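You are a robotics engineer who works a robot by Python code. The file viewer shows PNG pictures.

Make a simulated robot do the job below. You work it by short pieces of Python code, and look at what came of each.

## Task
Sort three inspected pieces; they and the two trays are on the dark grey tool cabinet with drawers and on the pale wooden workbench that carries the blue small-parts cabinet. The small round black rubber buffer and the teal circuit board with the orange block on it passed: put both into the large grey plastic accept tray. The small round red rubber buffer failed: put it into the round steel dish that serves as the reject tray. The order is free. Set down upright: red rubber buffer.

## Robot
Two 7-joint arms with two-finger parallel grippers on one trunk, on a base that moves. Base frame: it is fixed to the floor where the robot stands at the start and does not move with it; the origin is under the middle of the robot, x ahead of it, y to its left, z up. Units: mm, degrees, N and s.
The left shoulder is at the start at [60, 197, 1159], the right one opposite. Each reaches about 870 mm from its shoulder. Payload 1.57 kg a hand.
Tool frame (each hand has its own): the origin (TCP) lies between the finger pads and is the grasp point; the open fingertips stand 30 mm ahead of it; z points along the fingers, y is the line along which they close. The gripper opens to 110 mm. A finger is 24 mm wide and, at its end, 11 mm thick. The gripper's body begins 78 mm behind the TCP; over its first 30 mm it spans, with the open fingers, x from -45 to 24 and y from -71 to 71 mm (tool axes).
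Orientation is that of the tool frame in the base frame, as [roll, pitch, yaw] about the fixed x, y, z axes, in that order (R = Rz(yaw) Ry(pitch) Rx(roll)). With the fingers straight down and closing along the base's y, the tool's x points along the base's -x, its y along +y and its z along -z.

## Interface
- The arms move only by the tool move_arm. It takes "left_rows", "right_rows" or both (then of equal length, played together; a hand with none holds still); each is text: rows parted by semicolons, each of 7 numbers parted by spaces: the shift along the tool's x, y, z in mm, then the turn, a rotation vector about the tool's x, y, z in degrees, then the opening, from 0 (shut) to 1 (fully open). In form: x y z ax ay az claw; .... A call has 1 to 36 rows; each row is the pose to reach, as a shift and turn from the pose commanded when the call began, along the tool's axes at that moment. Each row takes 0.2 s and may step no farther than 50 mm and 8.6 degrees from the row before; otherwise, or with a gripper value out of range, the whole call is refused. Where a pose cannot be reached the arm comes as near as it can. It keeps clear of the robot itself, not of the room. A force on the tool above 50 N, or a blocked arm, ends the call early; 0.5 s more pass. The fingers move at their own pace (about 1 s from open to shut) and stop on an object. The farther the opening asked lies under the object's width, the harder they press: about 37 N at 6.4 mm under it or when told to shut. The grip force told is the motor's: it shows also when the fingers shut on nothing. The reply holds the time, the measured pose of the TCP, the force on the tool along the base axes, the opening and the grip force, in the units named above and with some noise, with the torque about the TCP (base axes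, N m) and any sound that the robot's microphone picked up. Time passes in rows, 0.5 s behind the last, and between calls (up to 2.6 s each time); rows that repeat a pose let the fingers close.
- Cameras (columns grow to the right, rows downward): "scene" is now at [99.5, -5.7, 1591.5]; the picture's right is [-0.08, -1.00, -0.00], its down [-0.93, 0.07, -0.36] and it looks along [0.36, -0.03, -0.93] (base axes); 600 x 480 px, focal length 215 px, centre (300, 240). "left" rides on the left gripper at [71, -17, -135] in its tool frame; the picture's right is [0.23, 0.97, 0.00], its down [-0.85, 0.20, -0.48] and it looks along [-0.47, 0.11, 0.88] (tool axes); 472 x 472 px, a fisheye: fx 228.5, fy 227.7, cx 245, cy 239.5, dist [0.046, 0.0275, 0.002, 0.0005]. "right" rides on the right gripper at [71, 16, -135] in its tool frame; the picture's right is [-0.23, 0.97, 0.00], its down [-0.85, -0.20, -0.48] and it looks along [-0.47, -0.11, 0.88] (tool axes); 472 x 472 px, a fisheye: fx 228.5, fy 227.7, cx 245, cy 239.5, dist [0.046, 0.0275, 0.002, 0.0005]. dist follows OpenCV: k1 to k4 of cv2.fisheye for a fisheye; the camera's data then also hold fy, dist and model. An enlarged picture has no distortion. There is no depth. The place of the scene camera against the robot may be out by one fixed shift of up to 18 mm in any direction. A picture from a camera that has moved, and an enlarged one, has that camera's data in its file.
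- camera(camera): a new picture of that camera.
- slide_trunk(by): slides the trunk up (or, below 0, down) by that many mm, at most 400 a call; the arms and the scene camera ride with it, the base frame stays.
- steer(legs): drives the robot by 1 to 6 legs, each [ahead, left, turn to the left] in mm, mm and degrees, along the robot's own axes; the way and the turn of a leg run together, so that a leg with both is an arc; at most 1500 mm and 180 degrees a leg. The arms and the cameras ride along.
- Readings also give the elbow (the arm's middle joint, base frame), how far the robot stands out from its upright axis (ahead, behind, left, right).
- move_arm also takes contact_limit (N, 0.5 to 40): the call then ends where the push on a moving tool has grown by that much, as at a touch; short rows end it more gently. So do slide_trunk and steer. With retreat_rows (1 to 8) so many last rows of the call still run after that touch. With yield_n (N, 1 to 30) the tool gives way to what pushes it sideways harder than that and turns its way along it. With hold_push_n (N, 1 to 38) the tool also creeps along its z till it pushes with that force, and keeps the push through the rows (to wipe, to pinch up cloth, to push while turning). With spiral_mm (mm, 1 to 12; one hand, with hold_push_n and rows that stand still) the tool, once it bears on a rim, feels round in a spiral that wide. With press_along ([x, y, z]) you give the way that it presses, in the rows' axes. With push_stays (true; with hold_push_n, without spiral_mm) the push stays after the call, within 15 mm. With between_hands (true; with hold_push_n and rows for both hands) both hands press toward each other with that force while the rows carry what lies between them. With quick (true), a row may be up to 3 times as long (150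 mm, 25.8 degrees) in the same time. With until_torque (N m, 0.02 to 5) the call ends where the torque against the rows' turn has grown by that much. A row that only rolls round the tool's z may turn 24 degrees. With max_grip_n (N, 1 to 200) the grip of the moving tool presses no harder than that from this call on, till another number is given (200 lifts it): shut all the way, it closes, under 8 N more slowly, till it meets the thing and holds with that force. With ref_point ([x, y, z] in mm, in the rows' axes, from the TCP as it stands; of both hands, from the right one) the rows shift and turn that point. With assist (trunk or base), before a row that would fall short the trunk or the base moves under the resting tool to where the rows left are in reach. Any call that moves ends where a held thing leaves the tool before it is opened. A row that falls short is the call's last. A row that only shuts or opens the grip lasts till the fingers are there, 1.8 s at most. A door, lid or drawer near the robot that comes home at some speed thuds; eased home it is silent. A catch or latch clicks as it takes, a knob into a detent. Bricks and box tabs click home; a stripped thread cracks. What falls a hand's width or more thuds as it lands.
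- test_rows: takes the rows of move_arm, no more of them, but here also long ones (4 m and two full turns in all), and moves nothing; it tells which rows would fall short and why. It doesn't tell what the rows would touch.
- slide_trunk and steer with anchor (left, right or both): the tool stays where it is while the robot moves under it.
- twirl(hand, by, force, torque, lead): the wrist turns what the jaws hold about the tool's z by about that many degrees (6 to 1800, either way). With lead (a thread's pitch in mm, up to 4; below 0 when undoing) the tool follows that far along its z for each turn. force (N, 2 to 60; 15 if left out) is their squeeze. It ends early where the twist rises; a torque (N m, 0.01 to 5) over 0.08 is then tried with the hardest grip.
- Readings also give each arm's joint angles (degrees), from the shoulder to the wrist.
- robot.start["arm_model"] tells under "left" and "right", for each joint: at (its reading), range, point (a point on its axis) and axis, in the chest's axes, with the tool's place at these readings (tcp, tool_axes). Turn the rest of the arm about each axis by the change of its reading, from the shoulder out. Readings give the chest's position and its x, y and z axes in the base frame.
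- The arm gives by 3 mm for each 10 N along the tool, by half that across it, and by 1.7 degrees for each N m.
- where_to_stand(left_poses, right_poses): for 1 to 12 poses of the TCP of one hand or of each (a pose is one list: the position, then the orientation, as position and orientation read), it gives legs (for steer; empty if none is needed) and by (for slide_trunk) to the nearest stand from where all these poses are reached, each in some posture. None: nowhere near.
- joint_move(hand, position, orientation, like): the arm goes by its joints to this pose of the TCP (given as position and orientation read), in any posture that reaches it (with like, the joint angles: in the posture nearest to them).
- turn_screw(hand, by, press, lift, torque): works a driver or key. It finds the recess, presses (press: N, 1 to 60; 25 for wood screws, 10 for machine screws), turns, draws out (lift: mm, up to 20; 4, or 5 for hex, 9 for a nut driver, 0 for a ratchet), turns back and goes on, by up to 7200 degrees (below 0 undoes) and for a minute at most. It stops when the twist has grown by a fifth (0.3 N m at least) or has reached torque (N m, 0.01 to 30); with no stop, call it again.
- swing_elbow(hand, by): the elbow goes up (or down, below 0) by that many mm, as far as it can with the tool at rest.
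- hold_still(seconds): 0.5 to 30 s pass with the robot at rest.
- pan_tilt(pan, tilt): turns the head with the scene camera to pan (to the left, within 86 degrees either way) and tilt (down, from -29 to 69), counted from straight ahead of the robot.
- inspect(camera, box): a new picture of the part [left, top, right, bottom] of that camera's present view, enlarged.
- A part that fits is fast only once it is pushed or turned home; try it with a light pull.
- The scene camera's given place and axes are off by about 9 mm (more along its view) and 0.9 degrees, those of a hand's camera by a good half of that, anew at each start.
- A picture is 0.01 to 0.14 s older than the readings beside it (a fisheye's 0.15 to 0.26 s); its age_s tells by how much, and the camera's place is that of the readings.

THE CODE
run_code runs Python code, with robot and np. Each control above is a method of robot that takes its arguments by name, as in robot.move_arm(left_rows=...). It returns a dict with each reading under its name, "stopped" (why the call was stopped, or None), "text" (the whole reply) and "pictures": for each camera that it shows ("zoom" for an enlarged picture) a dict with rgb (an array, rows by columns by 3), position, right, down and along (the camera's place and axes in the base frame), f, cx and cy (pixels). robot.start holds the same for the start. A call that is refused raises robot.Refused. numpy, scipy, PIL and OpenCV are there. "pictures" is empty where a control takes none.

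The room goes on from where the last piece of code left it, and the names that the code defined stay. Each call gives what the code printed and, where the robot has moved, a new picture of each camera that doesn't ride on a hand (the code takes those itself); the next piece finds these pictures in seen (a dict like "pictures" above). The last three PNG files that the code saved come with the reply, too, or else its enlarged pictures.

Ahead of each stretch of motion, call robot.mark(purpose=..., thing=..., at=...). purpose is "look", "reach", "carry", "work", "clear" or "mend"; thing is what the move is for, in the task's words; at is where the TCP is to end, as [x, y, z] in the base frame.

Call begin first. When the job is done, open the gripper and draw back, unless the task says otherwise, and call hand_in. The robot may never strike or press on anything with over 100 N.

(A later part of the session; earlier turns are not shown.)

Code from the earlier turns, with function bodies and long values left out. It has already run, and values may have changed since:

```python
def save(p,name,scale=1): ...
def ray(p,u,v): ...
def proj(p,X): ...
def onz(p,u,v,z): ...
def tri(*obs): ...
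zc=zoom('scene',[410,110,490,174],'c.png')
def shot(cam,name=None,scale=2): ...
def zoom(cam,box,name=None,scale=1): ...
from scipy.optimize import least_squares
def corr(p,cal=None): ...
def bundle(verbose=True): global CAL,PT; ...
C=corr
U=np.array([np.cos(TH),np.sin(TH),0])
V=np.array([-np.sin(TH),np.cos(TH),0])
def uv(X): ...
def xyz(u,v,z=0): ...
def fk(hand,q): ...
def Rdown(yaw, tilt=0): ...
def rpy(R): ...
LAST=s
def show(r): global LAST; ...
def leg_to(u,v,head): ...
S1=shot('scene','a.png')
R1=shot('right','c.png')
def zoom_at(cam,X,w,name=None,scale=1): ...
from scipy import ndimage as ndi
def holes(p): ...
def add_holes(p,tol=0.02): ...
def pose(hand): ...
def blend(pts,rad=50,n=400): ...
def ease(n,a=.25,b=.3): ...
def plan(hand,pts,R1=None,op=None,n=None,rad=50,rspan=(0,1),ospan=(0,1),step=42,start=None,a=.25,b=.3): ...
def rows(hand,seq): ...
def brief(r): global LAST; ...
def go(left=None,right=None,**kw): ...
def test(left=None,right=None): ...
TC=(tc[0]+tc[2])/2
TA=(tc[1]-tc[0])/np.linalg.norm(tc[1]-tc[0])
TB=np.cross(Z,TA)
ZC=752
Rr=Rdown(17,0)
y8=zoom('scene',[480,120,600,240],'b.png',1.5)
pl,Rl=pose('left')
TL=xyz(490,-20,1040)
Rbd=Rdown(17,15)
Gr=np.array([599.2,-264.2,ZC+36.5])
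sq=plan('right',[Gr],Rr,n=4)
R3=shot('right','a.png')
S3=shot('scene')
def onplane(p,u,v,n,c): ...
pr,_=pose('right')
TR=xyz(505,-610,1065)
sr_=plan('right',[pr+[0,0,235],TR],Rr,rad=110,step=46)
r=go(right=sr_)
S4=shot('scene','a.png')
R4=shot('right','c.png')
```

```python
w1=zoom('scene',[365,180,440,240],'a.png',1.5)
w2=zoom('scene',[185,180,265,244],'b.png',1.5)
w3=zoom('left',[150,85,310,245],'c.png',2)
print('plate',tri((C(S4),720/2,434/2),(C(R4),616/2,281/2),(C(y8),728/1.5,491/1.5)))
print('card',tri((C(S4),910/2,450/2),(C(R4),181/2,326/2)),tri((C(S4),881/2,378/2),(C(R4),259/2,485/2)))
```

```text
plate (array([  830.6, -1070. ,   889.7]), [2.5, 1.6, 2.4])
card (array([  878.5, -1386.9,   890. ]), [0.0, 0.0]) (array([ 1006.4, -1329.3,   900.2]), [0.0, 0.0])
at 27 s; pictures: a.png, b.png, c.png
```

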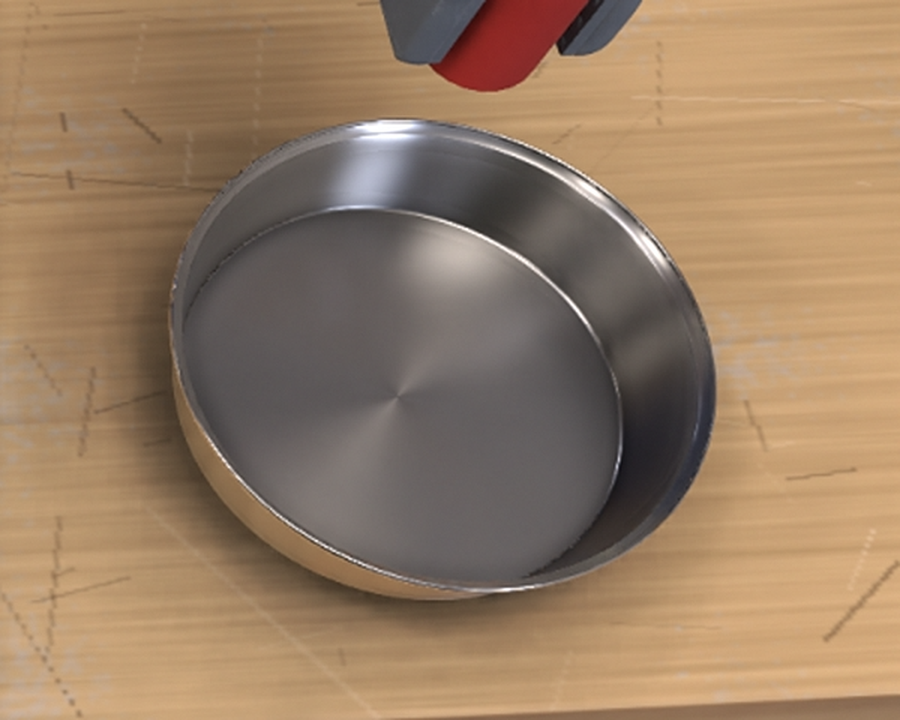

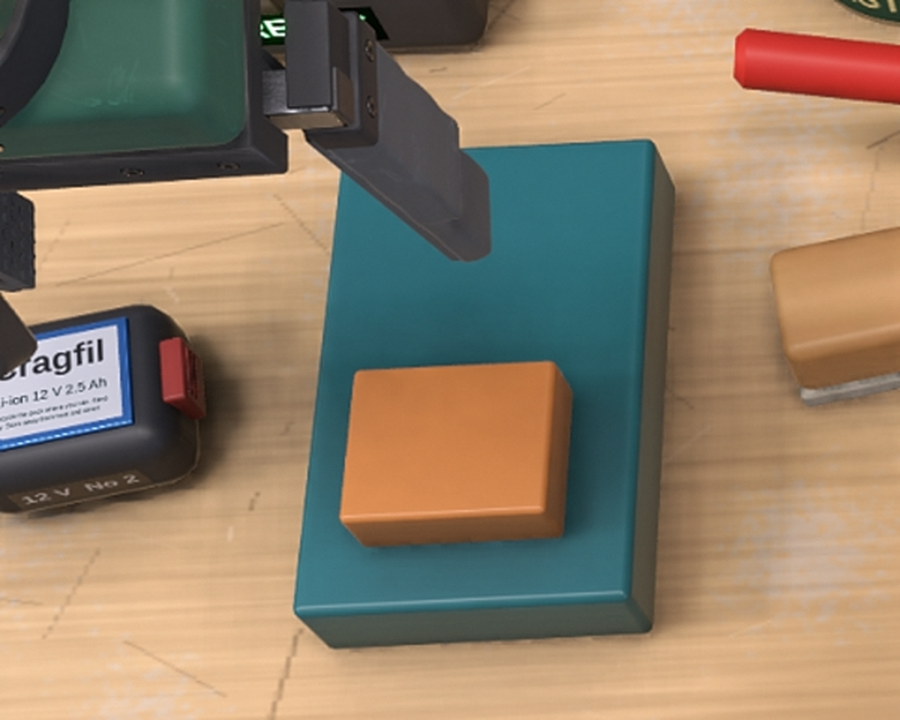

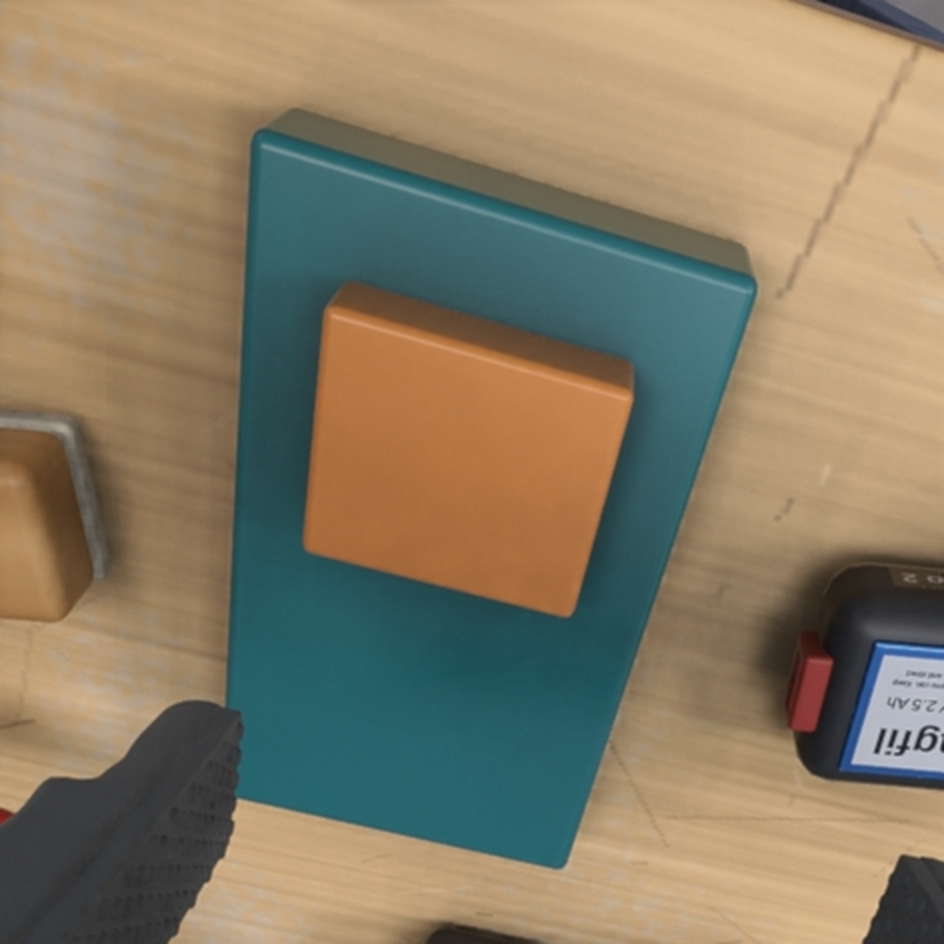

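```python
D,e=tri((C(w1),398/1.5,397/1.5),(C(R4),427/2,325/2)); print('dish',D,uv(D),e)
for zz in (885,890,895): print(zz,onz(C(w1),398/1.5,397/1.5,zz),onz(C(R4),427/2,325/2,zz))
print('floor dia',np.linalg.norm(onz(C(R4),337/2,325/2,890)-onz(C(R4),520/2,320/2,890)))
B={}
B['tFL']=[(w2,296/1.5,610/1.5),(w3,755/2,289/2),(zc,305,394),(R1,211/2,424/2)]
B['tFR']=[(w2,628/1.5,596/1.5),(w3,257/2,135/2),(zc,467,339),(R1,138/2,452/2)]
B['bFL']=[(w2,331/1.5,648/1.5),(w3,746/2,245/2),(zc,272,431)]
B['bFR']=[(w2,652/1.5,631/1.5),(w3,294/2,107/2),(zc,432,377)]
B['oFL']=[(w2,341/1.5,521/1.5),(w3,632/2,397/2),(zc,339,326)]
B['oFR']=[(w2,546/1.5,512/1.5),(w3,327/2,309/2),(zc,439,291)]
B['oBR']=[(w2,554/1.5,362/1.5),(w3,304/2,550/2),(zc,382,222)]
B['oBL']=[(w2,356/1.5,371/1.5),(w3,572/2,617/2),(zc,284,254)]
for k,o in B.items():
    X,e=tri(*[(C(p),u,v) for p,u,v in o]); print(k,uv(X),e)
for zz in (915,920,925):
    c=[uv(onz(C(w3),u/2,v/2,zz)) for u,v in((757,288),(253,133),(224,796),(565,870))]; print(zz,c,np.linalg.norm(c[0]-c[1]),np.linalg.norm(c[2]-c[3]),np.linalg.norm(c[0]-c[3]))
    c=[uv(onz(C(w2),u/1.5,v/1.5,zz)) for u,v in((294,611),(629,596),(653,140))]; print('  scene',c,np.linalg.norm(c[0]-c[1]),np.linalg.norm(c[2]-c[1]))
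print('battery right',uv(onz(C(w3),787/2,728/2,915)),'sand block left',uv(onz(C(w3),107/2,575/2,888)))
```

```text
dish [  873.4 -1193.9   894.7] [  486.17 -1397.09   894.7 ] [0.5, 0.5]
885 [  879.82 -1196.87   885.  ] [  874.84 -1195.6    885.  ]
890 [  876.61 -1195.11   890.  ] [  873.96 -1194.99   890.  ]
895 [  873.4  -1193.36   895.  ] [  873.07 -1194.38   895.  ]
floor dia 126.22430276831487
tFL [ 428.71 -758.69  906.9 ] [1.3, 1.8, 2.8, 3.9]
tFR [ 429.3  -856.65  908.  ] [0.6, 1.8, 2.6, 1.9]
bFL [ 428.48 -759.46  880.9 ] [1.2, 2.5, 2.3]
bFR [ 428.86 -856.72  881.9 ] [0.3, 1.8, 1.6]
oFL [ 449.38 -777.98  927.1 ] [1.4, 2.0, 1.9]
oFR [ 449.66 -837.25  927.7 ] [1.4, 2.3, 2.5]
oBR [ 497.92 -836.74  928.4 ] [1.4, 2.2, 1.8]
oBL [ 497.58 -777.66  928.1 ] [1.1, 1.9, 1.8]
915 [array([ 426.52, -761.47,  915.  ]), array([ 426.89, -857.35,  915.  ]), array([ 581.51, -855.59,  915.  ]), array([ 579.76, -759.62,  915.  ])] 95.8841962430626 95.99086103007056 153.25023718988624
  scene [array([ 426.11, -760.81,  915.  ]), array([ 426.55, -858.35,  915.  ]), array([ 582.39, -856.8 ,  915.  ])] 97.54064653735746 155.84821618121998
920 [array([ 425.46, -762.26,  920.  ]), array([ 425.82, -856.14,  920.  ]), array([ 577.21, -854.41,  920.  ]), array([ 575.49, -760.45,  920.  ])] 93.87639440129288 93.98082564237572 150.04119836453563
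  scene [array([ 423.95, -763.03,  920.  ]), array([ 424.38, -859.81,  920.  ]), array([ 579.01, -858.27,  920.  ])] 96.78746989643261 154.64480775484134
925 [array([ 424.4 , -763.05,  925.  ]), array([ 424.76, -854.92,  925.  ]), array([ 572.91, -853.24,  925.  ]), array([ 571.22, -761.28,  925.  ])] 91.86859255952317 91.97079025468078 146.83215953918534
  scene [array([ 421.78, -765.24,  925.  ]), array([ 422.21, -861.28,  925.  ]), array([ 575.64, -859.74,  925.  ])] 96.03429325550786 153.4413993284623
battery right [ 517.53 -718.05  915.  ] sand block left [ 539.74 -895.15  888.  ]
at 27 s; pictures: none, as the robot has not moved
```

```python
Pd=np.array([874,-1195,927.])
Rbd=Rdown(17.6,15); Gbd=xyz(503,-808.5,899.5)-Rbd[:,2]*21
robot.mark(purpose='carry',thing='red rubber buffer',at=[float(x) for x in Pd])
sr_=plan('right',[Pd+[0,0,75],Pd+[0,0,12]],Rr,rad=45,n=6,a=.3,b=.45)
sl_=plan('left',[Gbd-Rbd[:,2]*70,Gbd-Rbd[:,2]*38],Rbd,rad=30,n=6,a=.3,b=.45)
r=go(sl_,sr_)
if r['stopped'] is None and abs(r['right_wrist_force'][2])<3:
    pr,Rr1=pose('right')
    go(right=[(pr-[0,0,d],Rr1,0) for d in (3,6,8,10,12,14,16,18,20,22,24)],contact_limit=3)
R5=shot('right','a.png'); L7=shot('left','b.png'); w4=zoom('left',[130,90,360,320],'c.png',2)
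print(uv(pose('left')[0]),uv(Gbd))
```

```text
t 28.4 stopped: None chest [342.7, -982.8, 1157.9]
  left [702.7, -629.9, 954.9] [180.0, 14.9, -162.3] F [0.7, 0.2, -0.4] T [-0.01, 0.02, 0.0] w 107.9 0.0 q [16.7, 20.9, 13.3, 128.6, -11.8, 16.5, 5.6] elbow [456.4, -704.8, 1435.6]
  right [871.8, -1193.3, 940.2] [-180.0, -0.2, -163.2] F [-0.9, -0.1, -0.5] T [0.02, 0.0, -0.01] w 28.1 36.6 q [18.3, 31.8, -6.8, 110.1, 5.6, 38.3, -27.1] elbow [653.5, -1155.1, 1402.8]
TEXT left joints allow a turn about the tool's z of: [230.0, -220.0]
TEXT right joints allow a turn about the tool's z of: [240.0, -200.0]
t 30.0 stopped: stopped in row 5 (right hand): the force on the tool changed by as much as was asked; the commanded pose now lies on the row's line, as far along as the tool got chest [342.6, -982.7, 1157.9]
  left [702.7, -630.3, 954.6] [180.0, 14.9, -162.3] F [-0.5, -0.2, 0.2] T [-0.02, 0.03, 0.0] w 107.9 0.2 q [16.6, 21.0, 13.2, 128.6, -11.8, 16.4, 5.7] elbow [456.4, -704.8, 1435.6]
  right [872.5, -1192.6, 932.7] [-180.0, -0.2, -163.2] F [0.5, 0.9, -0.4] T [0.01, -0.01, 0.01] w 28.1 37.4 q [18.4, 32.9, -6.6, 109.9, 5.7, 37.4, -27.2] elbow [659.3, -1157.0, 1400.7]
TEXT right joints allow a turn about the tool's z of: [240.0, -200.0]
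TEXT stopped in row 5 (right hand): the force on the tool changed by as much as was asked; the commanded pose now lies on the row's line, as far along as the tool got
[ 487.71 -808.21  954.6 ] [ 497.57 -808.56  919.78]
at 30 s; pictures: scene, a.png, b.png, c.png
```

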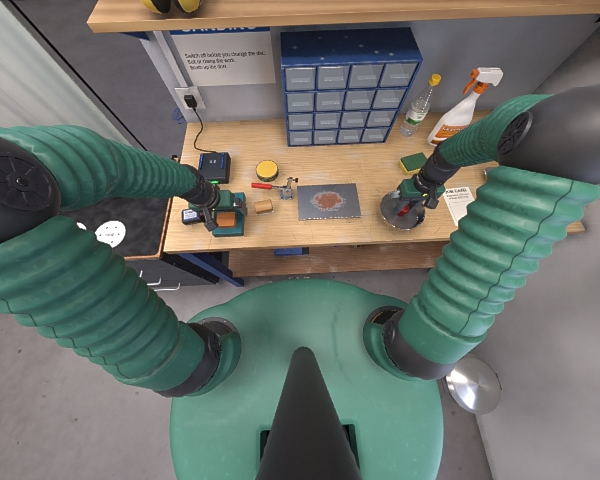

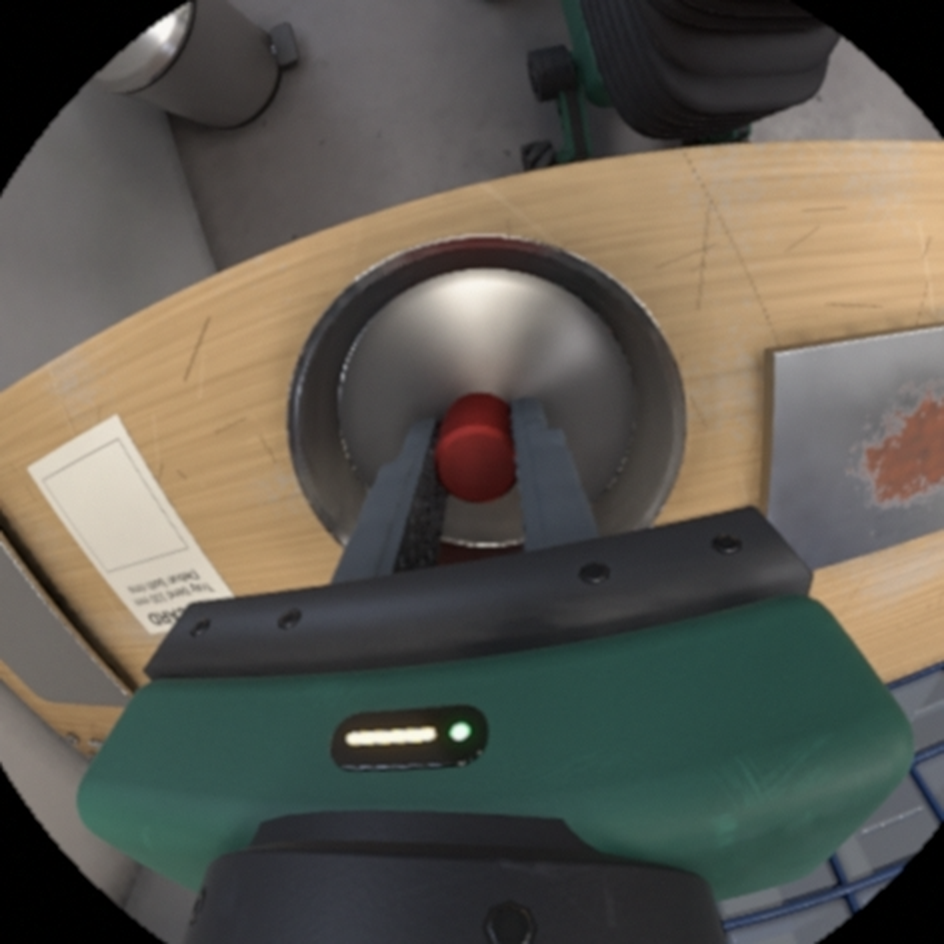

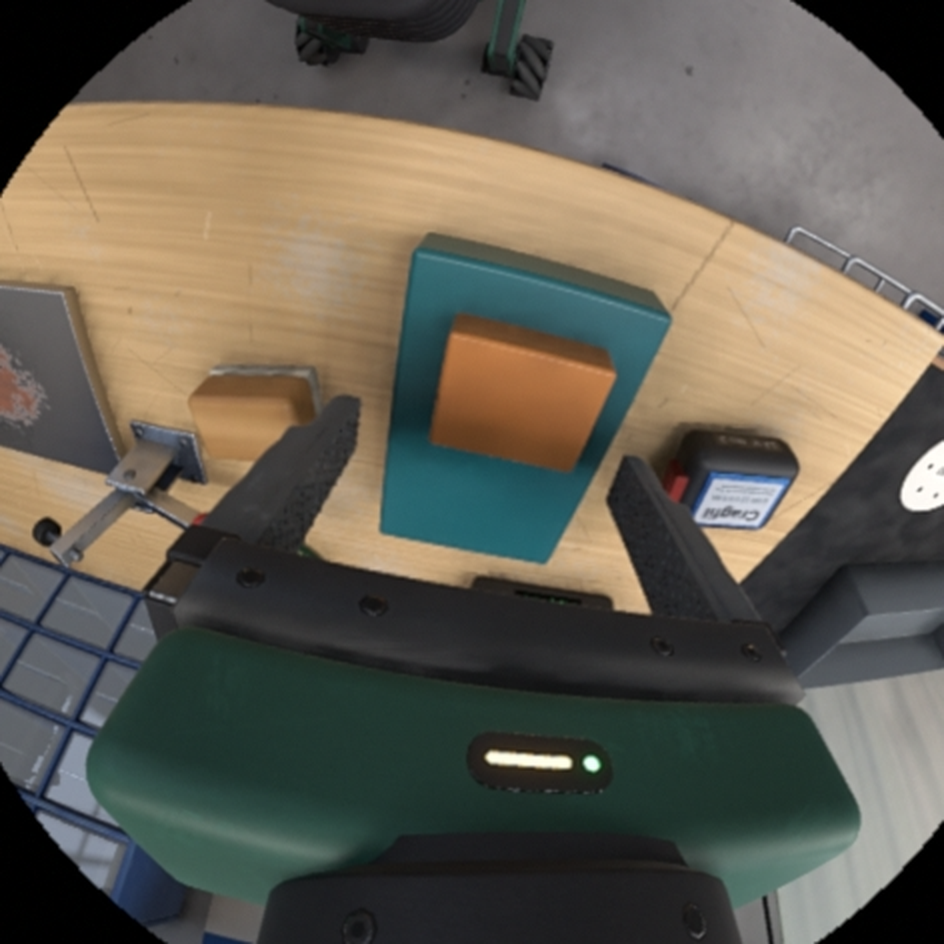

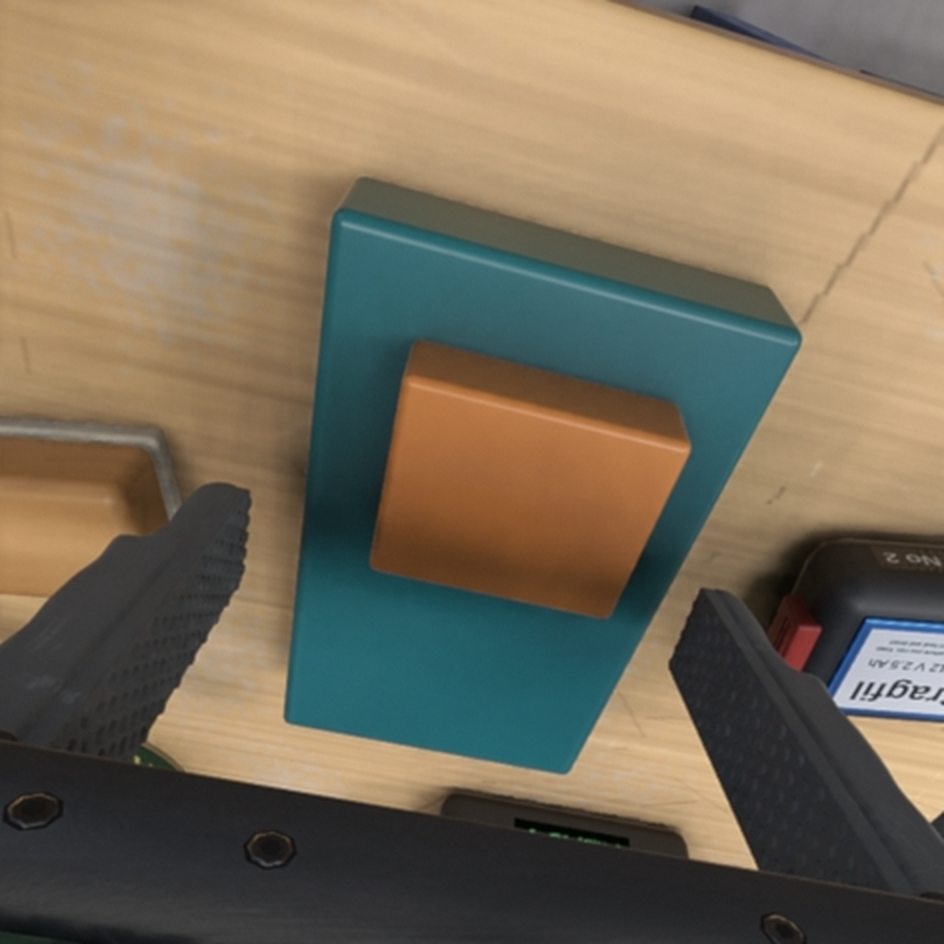

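```python
pts=[(R4,337,325),(R4,520,320),(R4,425,230),(R4,430,414),(R5,340,400),(R5,635,400),(R5,485,268),(R5,480,545)]
o=least_squares(lambda x:[np.linalg.norm(onz(C(p),u/2,v/2,x[2])[:2]-x[:2])-x[3] for p,u,v in pts],[874,-1195,890,63]); print('dish floor',o.x,o.fun,'buffer bottom',932.7-36.9)
cs={'tFL':((757,288),(803,336)),'tFR':((253,133),(333,212)),'tBL':((565,870),(568,774)),'bFL':((746,245),(768,287)),'bFR':((294,107),(361,176)),'oBR':((303,551),(369,568)),'oBL':((572,618),(609,619)),'scr':((779,298),(805,322))}
for k,(a_,b_) in cs.items():
    X,e=tri((C(w3),a_[0]/2,a_[1]/2),(C(w4),b_[0]/2,b_[1]/2)); print(k,uv(X),e)
pl,Rl=pose('left')
for zz in (906,910,914,918):
    c=[onz(C(w4),u/2,v/2,zz) for u,v in((803,336),(333,212),(284,722),(568,774))]
    print(zz,'centre',uv(np.mean(c,0)),'tool y',[round(float((x-pl)@Rl[:,1]),1) for x in c])
for u_,v_ in((702,589),(668,665),(250,490),(245,565)):
    X=onplane(w4,u_/2,v_/2,Rl[:,2],(pl+30*Rl[:,2])@Rl[:,2]); print('tip',Rl.T@(X-pl))
S5=shot('scene'); w5=zoom('scene',[185,180,265,244],'a.png',1.5); w6=zoom('scene',[365,180,440,240],'b.png',1.5)
```

```text
dish floor [  873.43 -1193.38   891.69    63.51] [ 1.   -2.37 -0.29  1.47 -1.68  1.71  1.04 -0.88] buffer bottom 895.8000000000001
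tFL [ 424.47 -762.31  921.5 ] [0.7, 0.7]
tFR [ 421.74 -851.62  935.1 ] [1.2, 1.2]
tBL [ 577.8  -758.79  915.9 ] [1.4, 1.4]
bFL [ 423.58 -763.5   896.8 ] [0.1, 0.1]
bFR [ 420.63 -850.13  914.2 ] [0.8, 0.8]
oBR [ 491.03 -835.68  937.9 ] [1.6, 1.6]
oBL [ 489.68 -779.22  938.8 ] [1.2, 1.2]
scr [ 428.72 -753.89  900.3 ] [1.5, 1.5]
906 centre [ 509.44 -804.31  906.  ] tool y [53.8, -46.2, -46.7, 53.6]
910 centre [ 506.28 -804.94  910.  ] tool y [52.0, -45.6, -46.0, 51.8]
914 centre [ 503.12 -805.57  914.  ] tool y [50.2, -45.0, -45.4, 50.0]
918 centre [ 499.96 -806.2   918.  ] tool y [48.3, -44.4, -44.8, 48.2]
tip [ 9.35 54.02 30.  ]
tip [-13.17  53.48  30.  ]
tip [  9.46 -56.37  30.  ]
tip [ -9.61 -55.78  30.  ]
at 30 s; pictures: a.png, b.png
```

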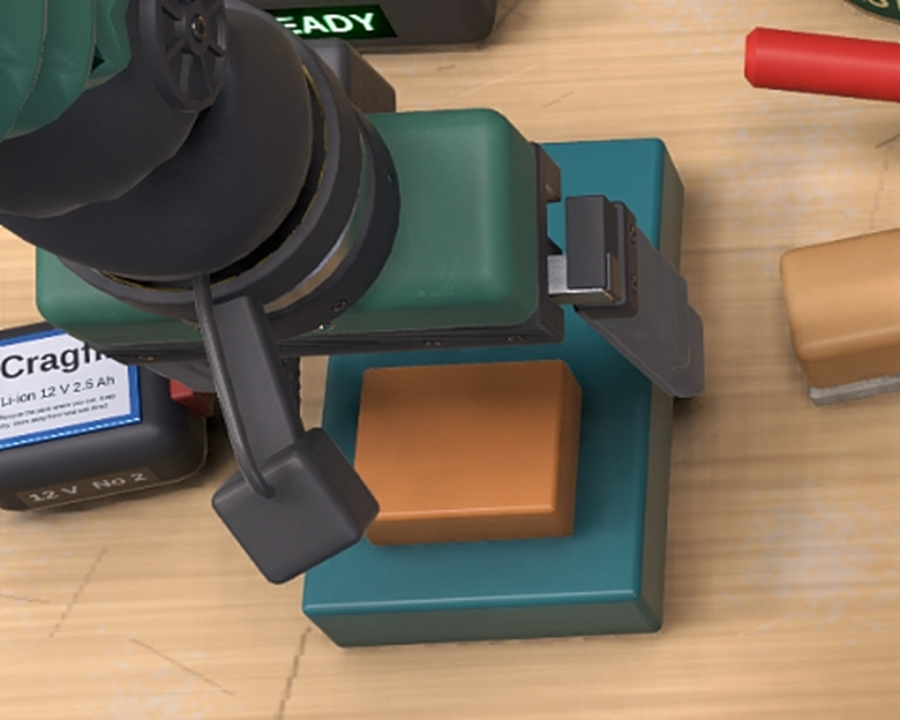

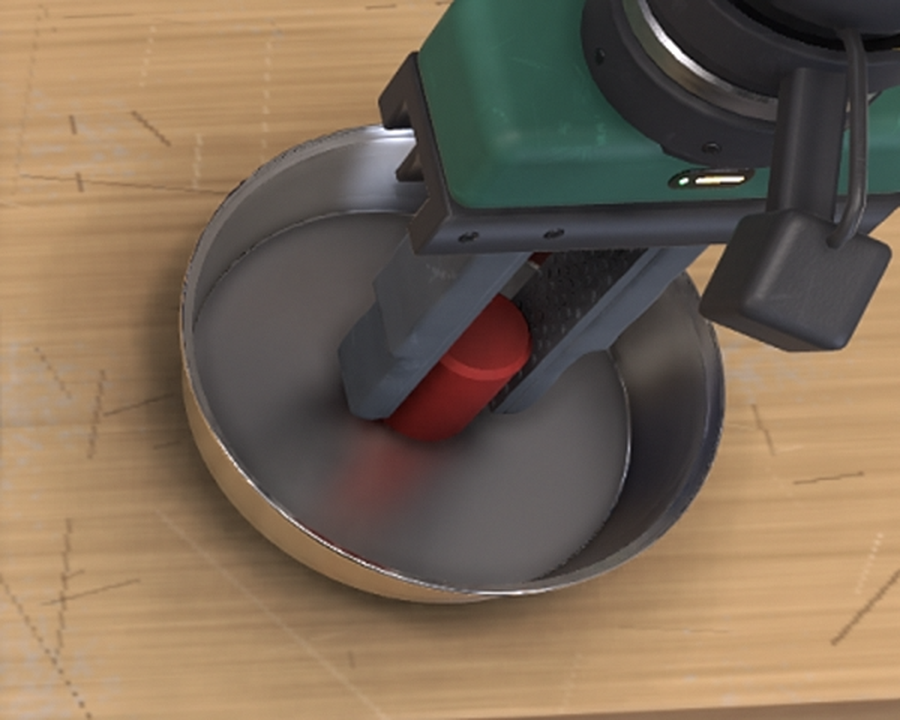

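```python
def floor_edge(p,c,z,angs,r0=56,r1=70):
    g=np.asarray(p['rgb']).astype(float).mean(2); q=C(p); out=[]
    rr=np.arange(r0,r1,.2)
    for a_ in np.radians(angs):
        px=np.array([proj(q,[c[0]+r*np.cos(a_),c[1]+r*np.sin(a_),z]) for r in rr])
        v=ndi.map_coordinates(g,[px[:,1]-.5,px[:,0]-.5],order=3); d=ndi.gaussian_filter1d(v,3,order=1)
        out.append(px[d.argmin()])
    return np.array(out)
def fitc(p,px,z):
    P=np.array([onz(C(p),u,v,z)[:2] for u,v in px])
    o=least_squares(lambda x:np.linalg.norm(P-x[:2],axis=1)-x[2],[874,-1194,63],loss='soft_l1',f_scale=.3); return o.x,round(float(np.median(abs(o.fun))),2)
angs=17+np.arange(70,291,5)
e4=floor_edge(R4,[874,-1195],890,angs); e5=floor_edge(R5,[874,-1194],890,angs)
es=np.array([(368,208),(300,217),(230,257),(190,310),(450,223),(530,266),(590,335),(620,410),(612,490),(570,549)])/1.5
for zz in (885,888,891,894,897): print(zz,fitc(R4,e4,zz),fitc(R5,e5,zz),fitc(w1,es,zz))
for p in (R3,R4,R5):
    a_=np.asarray(p['rgb']).astype(float)[185:262,210:270]; m=(a_[...,0]>2*a_[...,1])&(a_[...,0]>45); ys,xs=np.nonzero(m); print(m.sum(),xs.mean(),ys.mean(),ys.min(),ys.max())
im=np.hstack([np.asarray(p['rgb'])[180:270,200:285] for p in (R3,R4,R5)]); save({'rgb':im},'a.png',4)
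print(LAST['text'])
```

```text
885 (array([  875.53, -1196.32,    65.09]), 0.29) (array([  875.12, -1192.62,    65.84]), 0.38) (array([  879.75, -1196.85,    64.29]), 0.17)
888 (array([  875.  , -1195.95,    64.48]), 0.28) (array([  873.92, -1192.64,    64.77]), 0.38) (array([  877.83, -1195.8 ,    64.  ]), 0.17)
891 (array([  874.46, -1195.57,    63.86]), 0.28) (array([  872.72, -1192.66,    63.7 ]), 0.38) (array([  875.9 , -1194.75,    63.72]), 0.17)
894 (array([  873.92, -1195.2 ,    63.24]), 0.28) (array([  871.53, -1192.68,    62.63]), 0.38) (array([  873.98, -1193.7 ,    63.43]), 0.17)
897 (array([  873.39, -1194.83,    62.62]), 0.28) (array([  870.33, -1192.7 ,    61.56]), 0.38) (array([  872.06, -1192.64,    63.15]), 0.17)
1791 27.721943048576215 39.24176437744277 11 66
1703 27.711685261303582 38.772166764533175 12 64
1704 27.438967136150236 39.07453051643193 12 65
clock: 30.0
left_position: [702.7, -630.3, 954.6]
left_orientation: [180.0, 14.9, -162.3]
left_wrist_force: [-0.5, -0.2, 0.2]
left_wrist_torque: [-0.02, 0.03, 0.0]
left_width: 107.9
left_finger_force: 0.2
left_joint angles: [16.6, 21.0, 13.2, 128.6, -11.8, 16.4, 5.7]
left_elbow: [456.4, -704.8, 1435.6]
right_position: [872.5, -1192.6, 932.7]
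right_orientation: [-180.0, -0.2, -163.2]
right_wrist_force: [0.5, 0.9, -0.4]
right_wrist_torque: [0.01, -0.01, 0.01]
right_width: 28.1
right_finger_force: 37.4
right_joint angles: [18.4, 32.9, -6.6, 109.9, 5.7, 37.4, -27.2]
right_elbow: [659.3, -1157.0, 1400.7]
right joints allow a turn about the tool's z of: [240.0, -200.0]
trunk travel left (down, up): [-655.0, 335.0]
robot x, y, heading: [339.3, -981.2, 18.1]
stands out: [496.0, 319.0, 294.0, 422.0]
chest position: [342.6, -982.7, 1157.9]
chest axes: [[0.9504, 0.3111, -0.0021], [-0.3111, 0.9504, 0.0004], [0.0021, 0.0002, 1.0]]
head pan, tilt: [-4.5, 68.7]
stopped in row 5 (right hand): the force on the tool changed by as much as was asked; the commanded pose now lies on the row's line, as far along as the tool got
at 30 s; pictures: a.png
```

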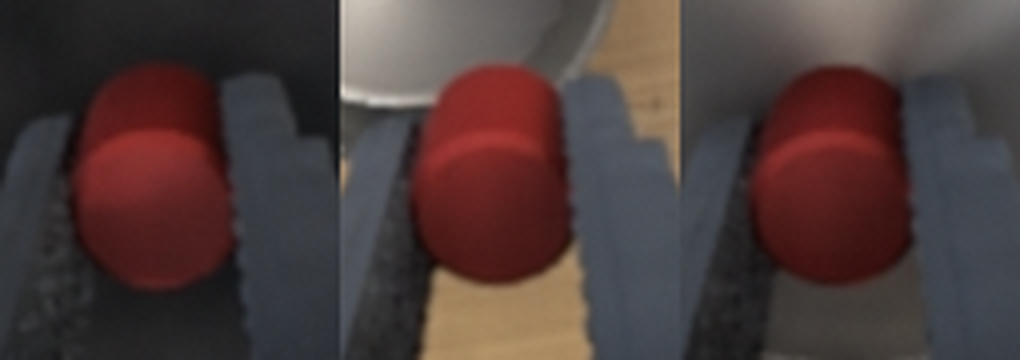

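```python
pr,Rr1=pose('right'); TR=xyz(465,-1375,1060)
robot.mark(purpose='clear',thing='red rubber buffer',at=[float(x) for x in TR.round(1)])
go(right=[(pr,Rr1,0.55)]+plan('right',[pr+[0,0,85],TR],Rr1,rad=40,start=(pr,Rr1,0.55),n=5,a=.4))
R6=shot('right','a.png')
pl,Rl=pose('left')
Gbd=xyz(504.5,-804.3,899)-Rbd[:,2]*21
print(Rl.T@(Gbd-pl))
robot.mark(purpose='reach',thing='teal circuit board',at=[float(x) for x in Gbd.round(1)])
d=Rl.T@(Gbd-pl)
sq=[(pl+Rl@(d*[f,g,f]),Rbd,1.0) for f,g in((.12,.7),(.42,1),(.75,1),(.94,1),(1,1))]
go(left=sq)
L8=shot('left','b.png'); w7=zoom('left',[130,90,360,320],'c.png',2)
```

```text
t 31.9 stopped: None chest [342.5, -982.5, 1157.9]
  left [702.9, -630.0, 954.5] [180.0, 14.9, -162.3] F [-0.2, -0.2, 0.1] T [0.02, 0.02, 0.0] w 107.9 0.0 q [16.6, 21.0, 13.2, 128.5, -11.9, 16.5, 5.7] elbow [456.4, -704.8, 1435.6]
  right [847.5, -1179.6, 1057.6] [-180.0, -0.2, -163.2] F [-0.2, -0.1, 0.4] T [0.04, 0.0, 0.02] w 61.0 0.0 q [15.2, 14.7, -8.0, 110.4, 2.3, 55.0, -22.9] elbow [572.7, -1148.8, 1450.7]
TEXT right joints allow a turn about the tool's z of: [220.0, -160.0]
[-1.69  3.49 36.89]
t 34.0 stopped: None chest [342.4, -982.6, 1157.9]
  left [712.2, -622.4, 919.6] [180.0, 14.9, -162.3] F [-0.3, -0.1, -0.7] T [0.0, -0.04, 0.02] w 107.9 0.0 q [13.6, 28.0, 9.4, 126.3, -14.1, 11.5, 7.2] elbow [489.9, -690.4, 1413.8]
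  right [847.4, -1180.1, 1057.6] [-180.0, -0.3, -163.2] F [0.2, 1.0, -0.3] T [0.03, 0.02, -0.03] w 61.0 0.1 q [15.3, 14.7, -8.0, 110.3, 2.3, 55.1, -23.0] elbow [571.9, -1153.2, 1448.7]
TEXT left joints allow a turn about the tool's z of: [230.0, -230.0]
at 34 s; pictures: scene, a.png, b.png, c.png
```

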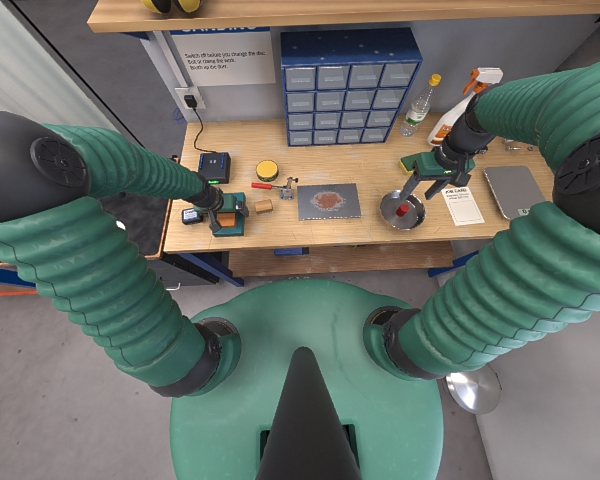

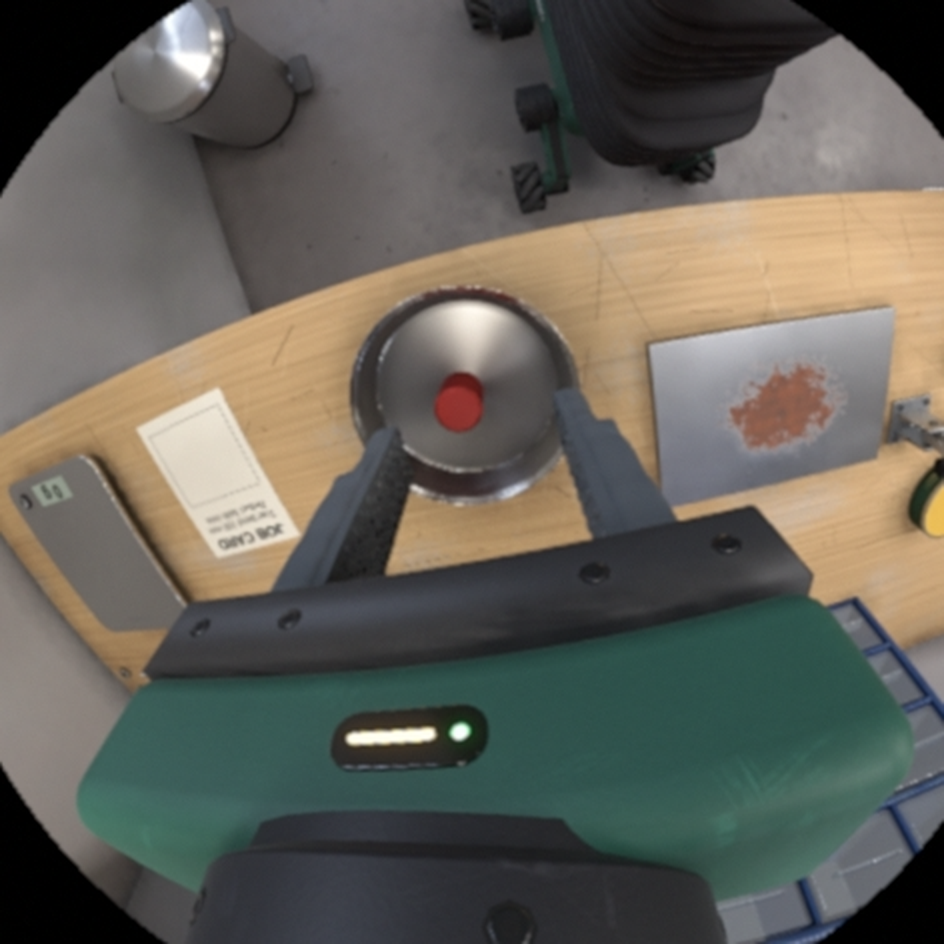

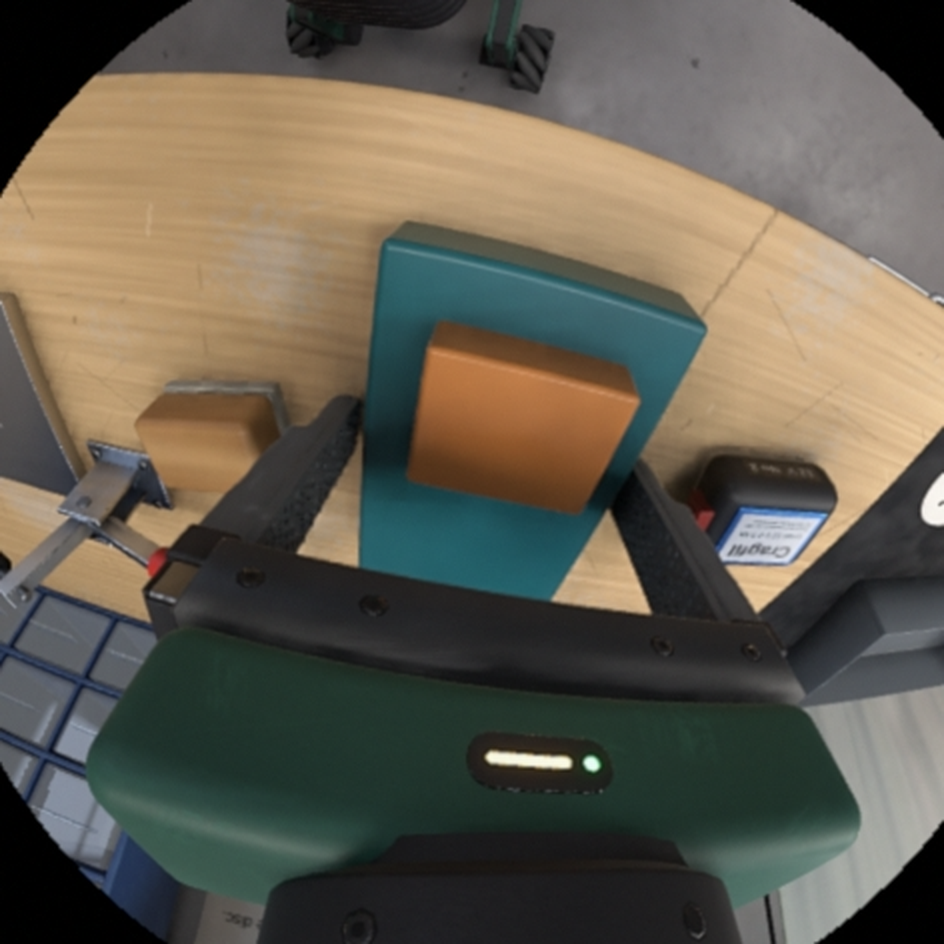

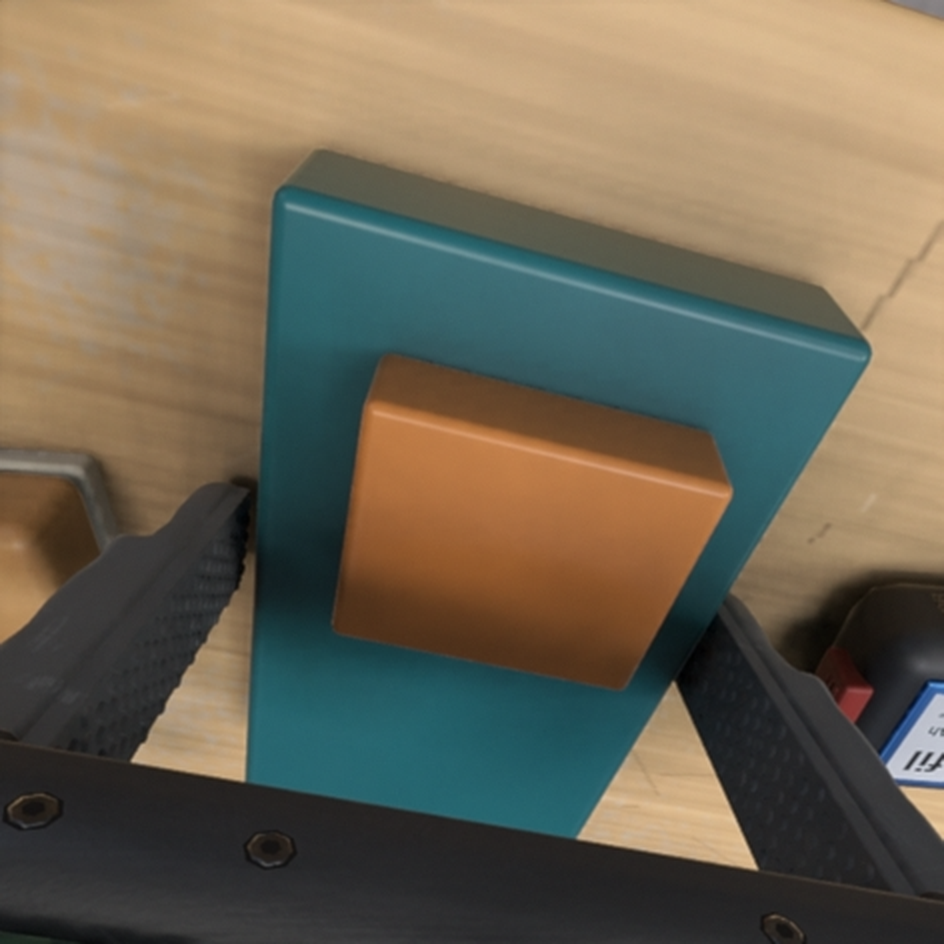

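```python
pl,Rl=pose('left')
r=go(left=[(pl,Rl,0.0)])
L9=shot('left'); Gz=pose('left')[0][2]
Rp=Rdown(29.5,15); Bc=TC-55*TA-5*TB; Pp=Bc-8*TB; Pp[2]=756+(Gz-884)
if 90<r['left_width']<102:
    robot.mark(purpose='carry',thing='teal circuit board',at=[float(x) for x in Pp.round(1)])
    pl,Rl=pose('left')
    go(left=plan('left',[pl+[0,0,90]],Rl,n=5,a=.45,b=.4))
L10=shot('left','a.png'); S6=shot('scene'); w8=zoom('scene',[150,140,300,260],'b.png',1.5); w9=zoom('scene',[365,180,440,240],'c.png',1.5)
print(Pp,uv(Pp))
```

```text
t 35.0 stopped: None chest [342.3, -982.5, 1157.9]
  left [712.2, -622.6, 919.5] [180.0, 14.9, -162.3] F [-0.2, 0.0, 0.5] T [0.17, -0.06, 0.05] w 99.3 36.9 q [13.7, 28.0, 9.5, 126.3, -14.0, 11.6, 7.1] elbow [489.9, -690.4, 1413.8]
  right [847.3, -1180.0, 1057.6] [-180.0, -0.3, -163.2] F [-0.2, 0.3, 0.2] T [0.0, 0.02, 0.02] w 61.0 0.1 q [15.3, 14.8, -8.0, 110.3, 2.3, 55.1, -23.0] elbow [571.9, -1153.2, 1448.7]
TEXT left_mean force: [-0.13, 0.11, 0.84]
TEXT right_mean force: [0.2, -0.17, 0.06]
TEXT left joints allow a turn about the tool's z of: [230.0, -230.0]
t 36.4 stopped: None chest [342.4, -982.5, 1157.9]
  left [712.4, -621.4, 1008.5] [180.0, 14.8, -162.3] F [-1.1, -0.3, -1.7] T [-0.03, 0.02, -0.02] w 99.3 36.5 q [21.2, 14.7, 17.6, 124.0, -6.7, 27.3, 0.5] elbow [431.4, -715.3, 1454.6]
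  right [847.6, -1180.0, 1057.6] [-180.0, -0.3, -163.2] F [0.3, -0.1, 0.1] T [-0.03, 0.02, -0.04] w 61.0 0.1 q [15.3, 14.8, -8.0, 110.3, 2.3, 55.1, -23.0] elbow [571.9, -1153.2, 1448.7]
TEXT left joints allow a turn about the tool's z of: [220.0, -200.0]
[707.02 206.64 791.5 ] [736.55  -9.1  791.5 ]
at 36 s; pictures: scene, a.png, b.png, c.png
```

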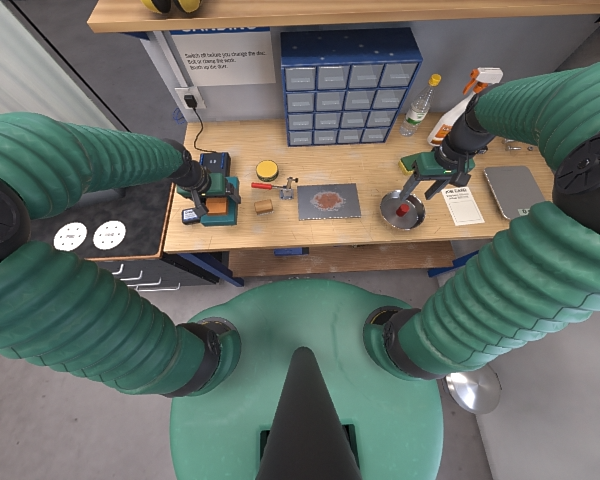

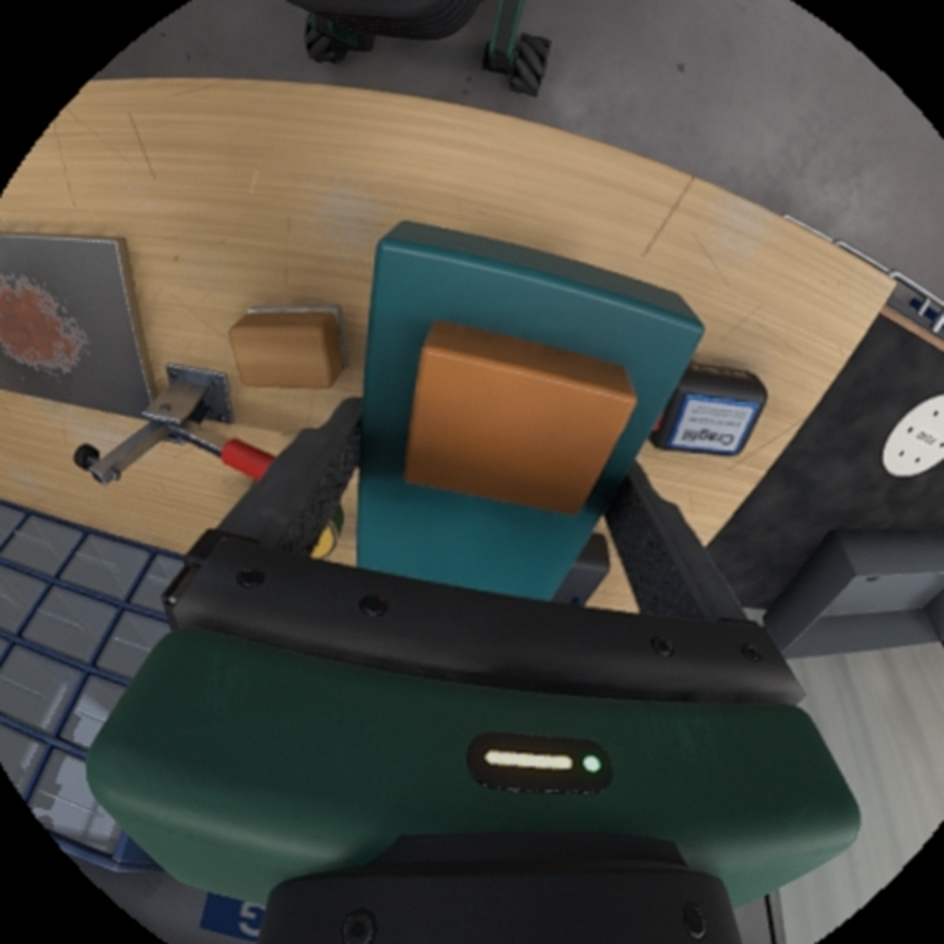

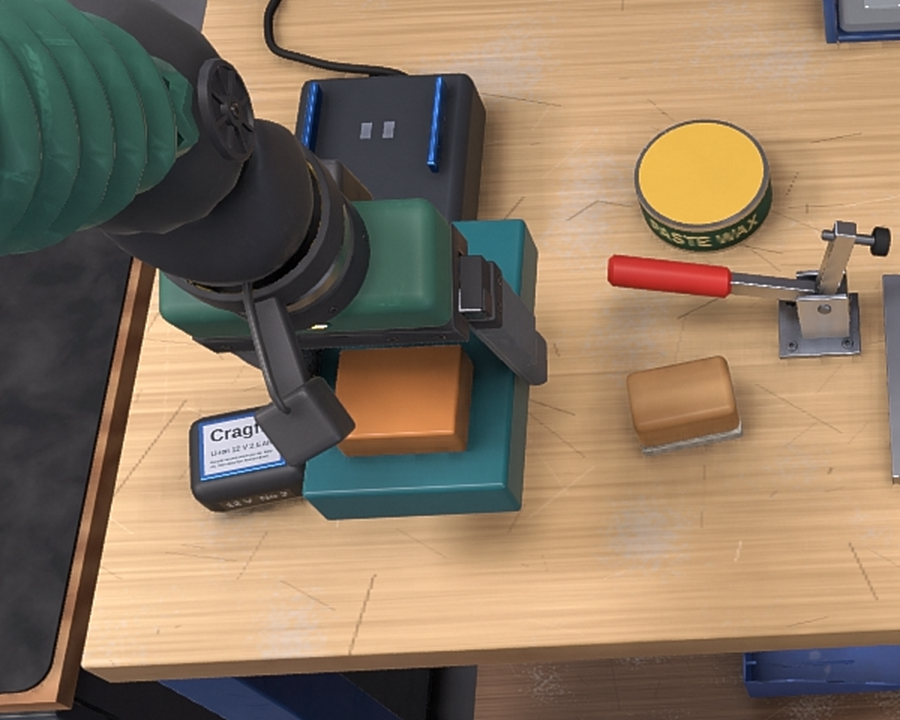

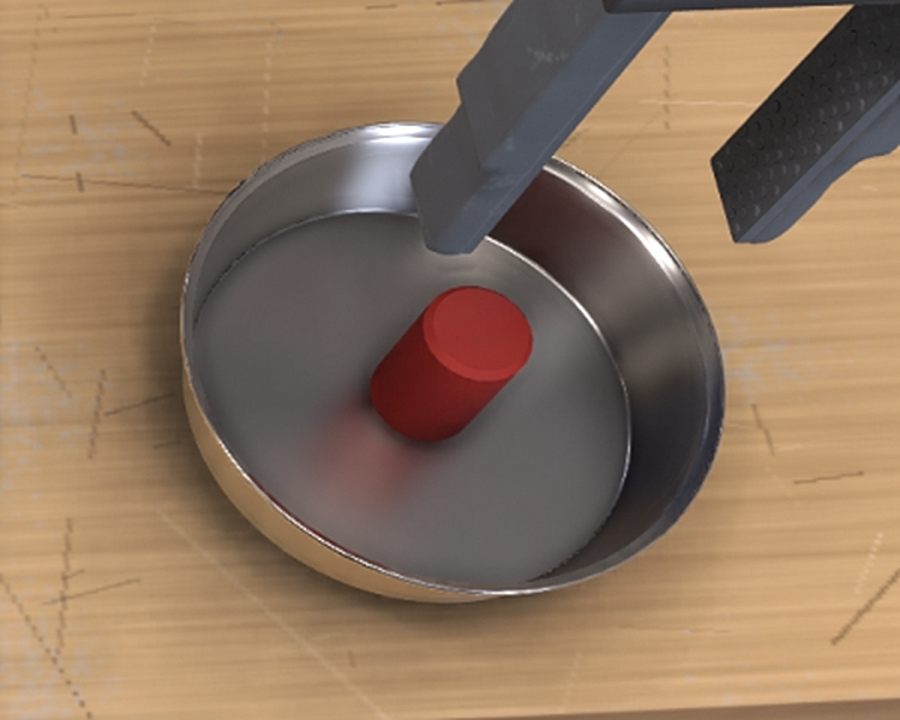

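```python
lg=leg_to(38,-280,17); print(lg)
brief(robot.steer(legs=[lg])); print(LAST['robot x, y, heading'],uv([*LAST['robot x, y, heading'][:2],0]))
S7=shot('scene'); L11=shot('left','a.png'); x1=zoom('scene',[170,125,350,269],'b.png',1.5)
for k in('trayFL','trayFR','trayBL','a_l','b_l'): print(k,proj(C(x1),PT[k])*1.5,proj(C(L11),PT[k])*2)
R7=shot('right','c.png')
```

```text
[7.6, 757.4, -1.1]
t 41.0 stopped: None chest [127.5, -254.7, 1159.3]
  left [509.7, 93.6, 1008.8] [-179.9, 14.6, -164.4] F [-0.6, 0.1, -1.4] T [0.04, 0.0, -0.02] w 99.3 36.7 q [21.1, 14.9, 17.6, 124.0, -6.8, 27.2, 0.6] elbow [224.1, 10.1, 1450.0]
  right [623.9, -468.4, 1059.6] [-179.8, -0.2, -165.3] F [-0.4, -0.2, 0.8] T [0.0, -0.04, 0.01] w 61.0 0.1 q [15.2, 14.7, -8.0, 110.3, 2.3, 55.1, -23.0] elbow [350.5, -427.4, 1450.5]
[124.2, -253.4, 16.2] [  44.69 -278.64    0.  ]
trayFL [103.98 406.44] [680.17 452.55]
trayFR [603.22 278.18] [230.54 445.03]
trayBL [ 70.63 182.12] [629.02 599.47]
a_l [552.11 524.12] [311.31 233.34]
b_l [357.53 539.49] [501.28 262.55]
at 41 s; pictures: scene, a.png, b.png, c.png
```

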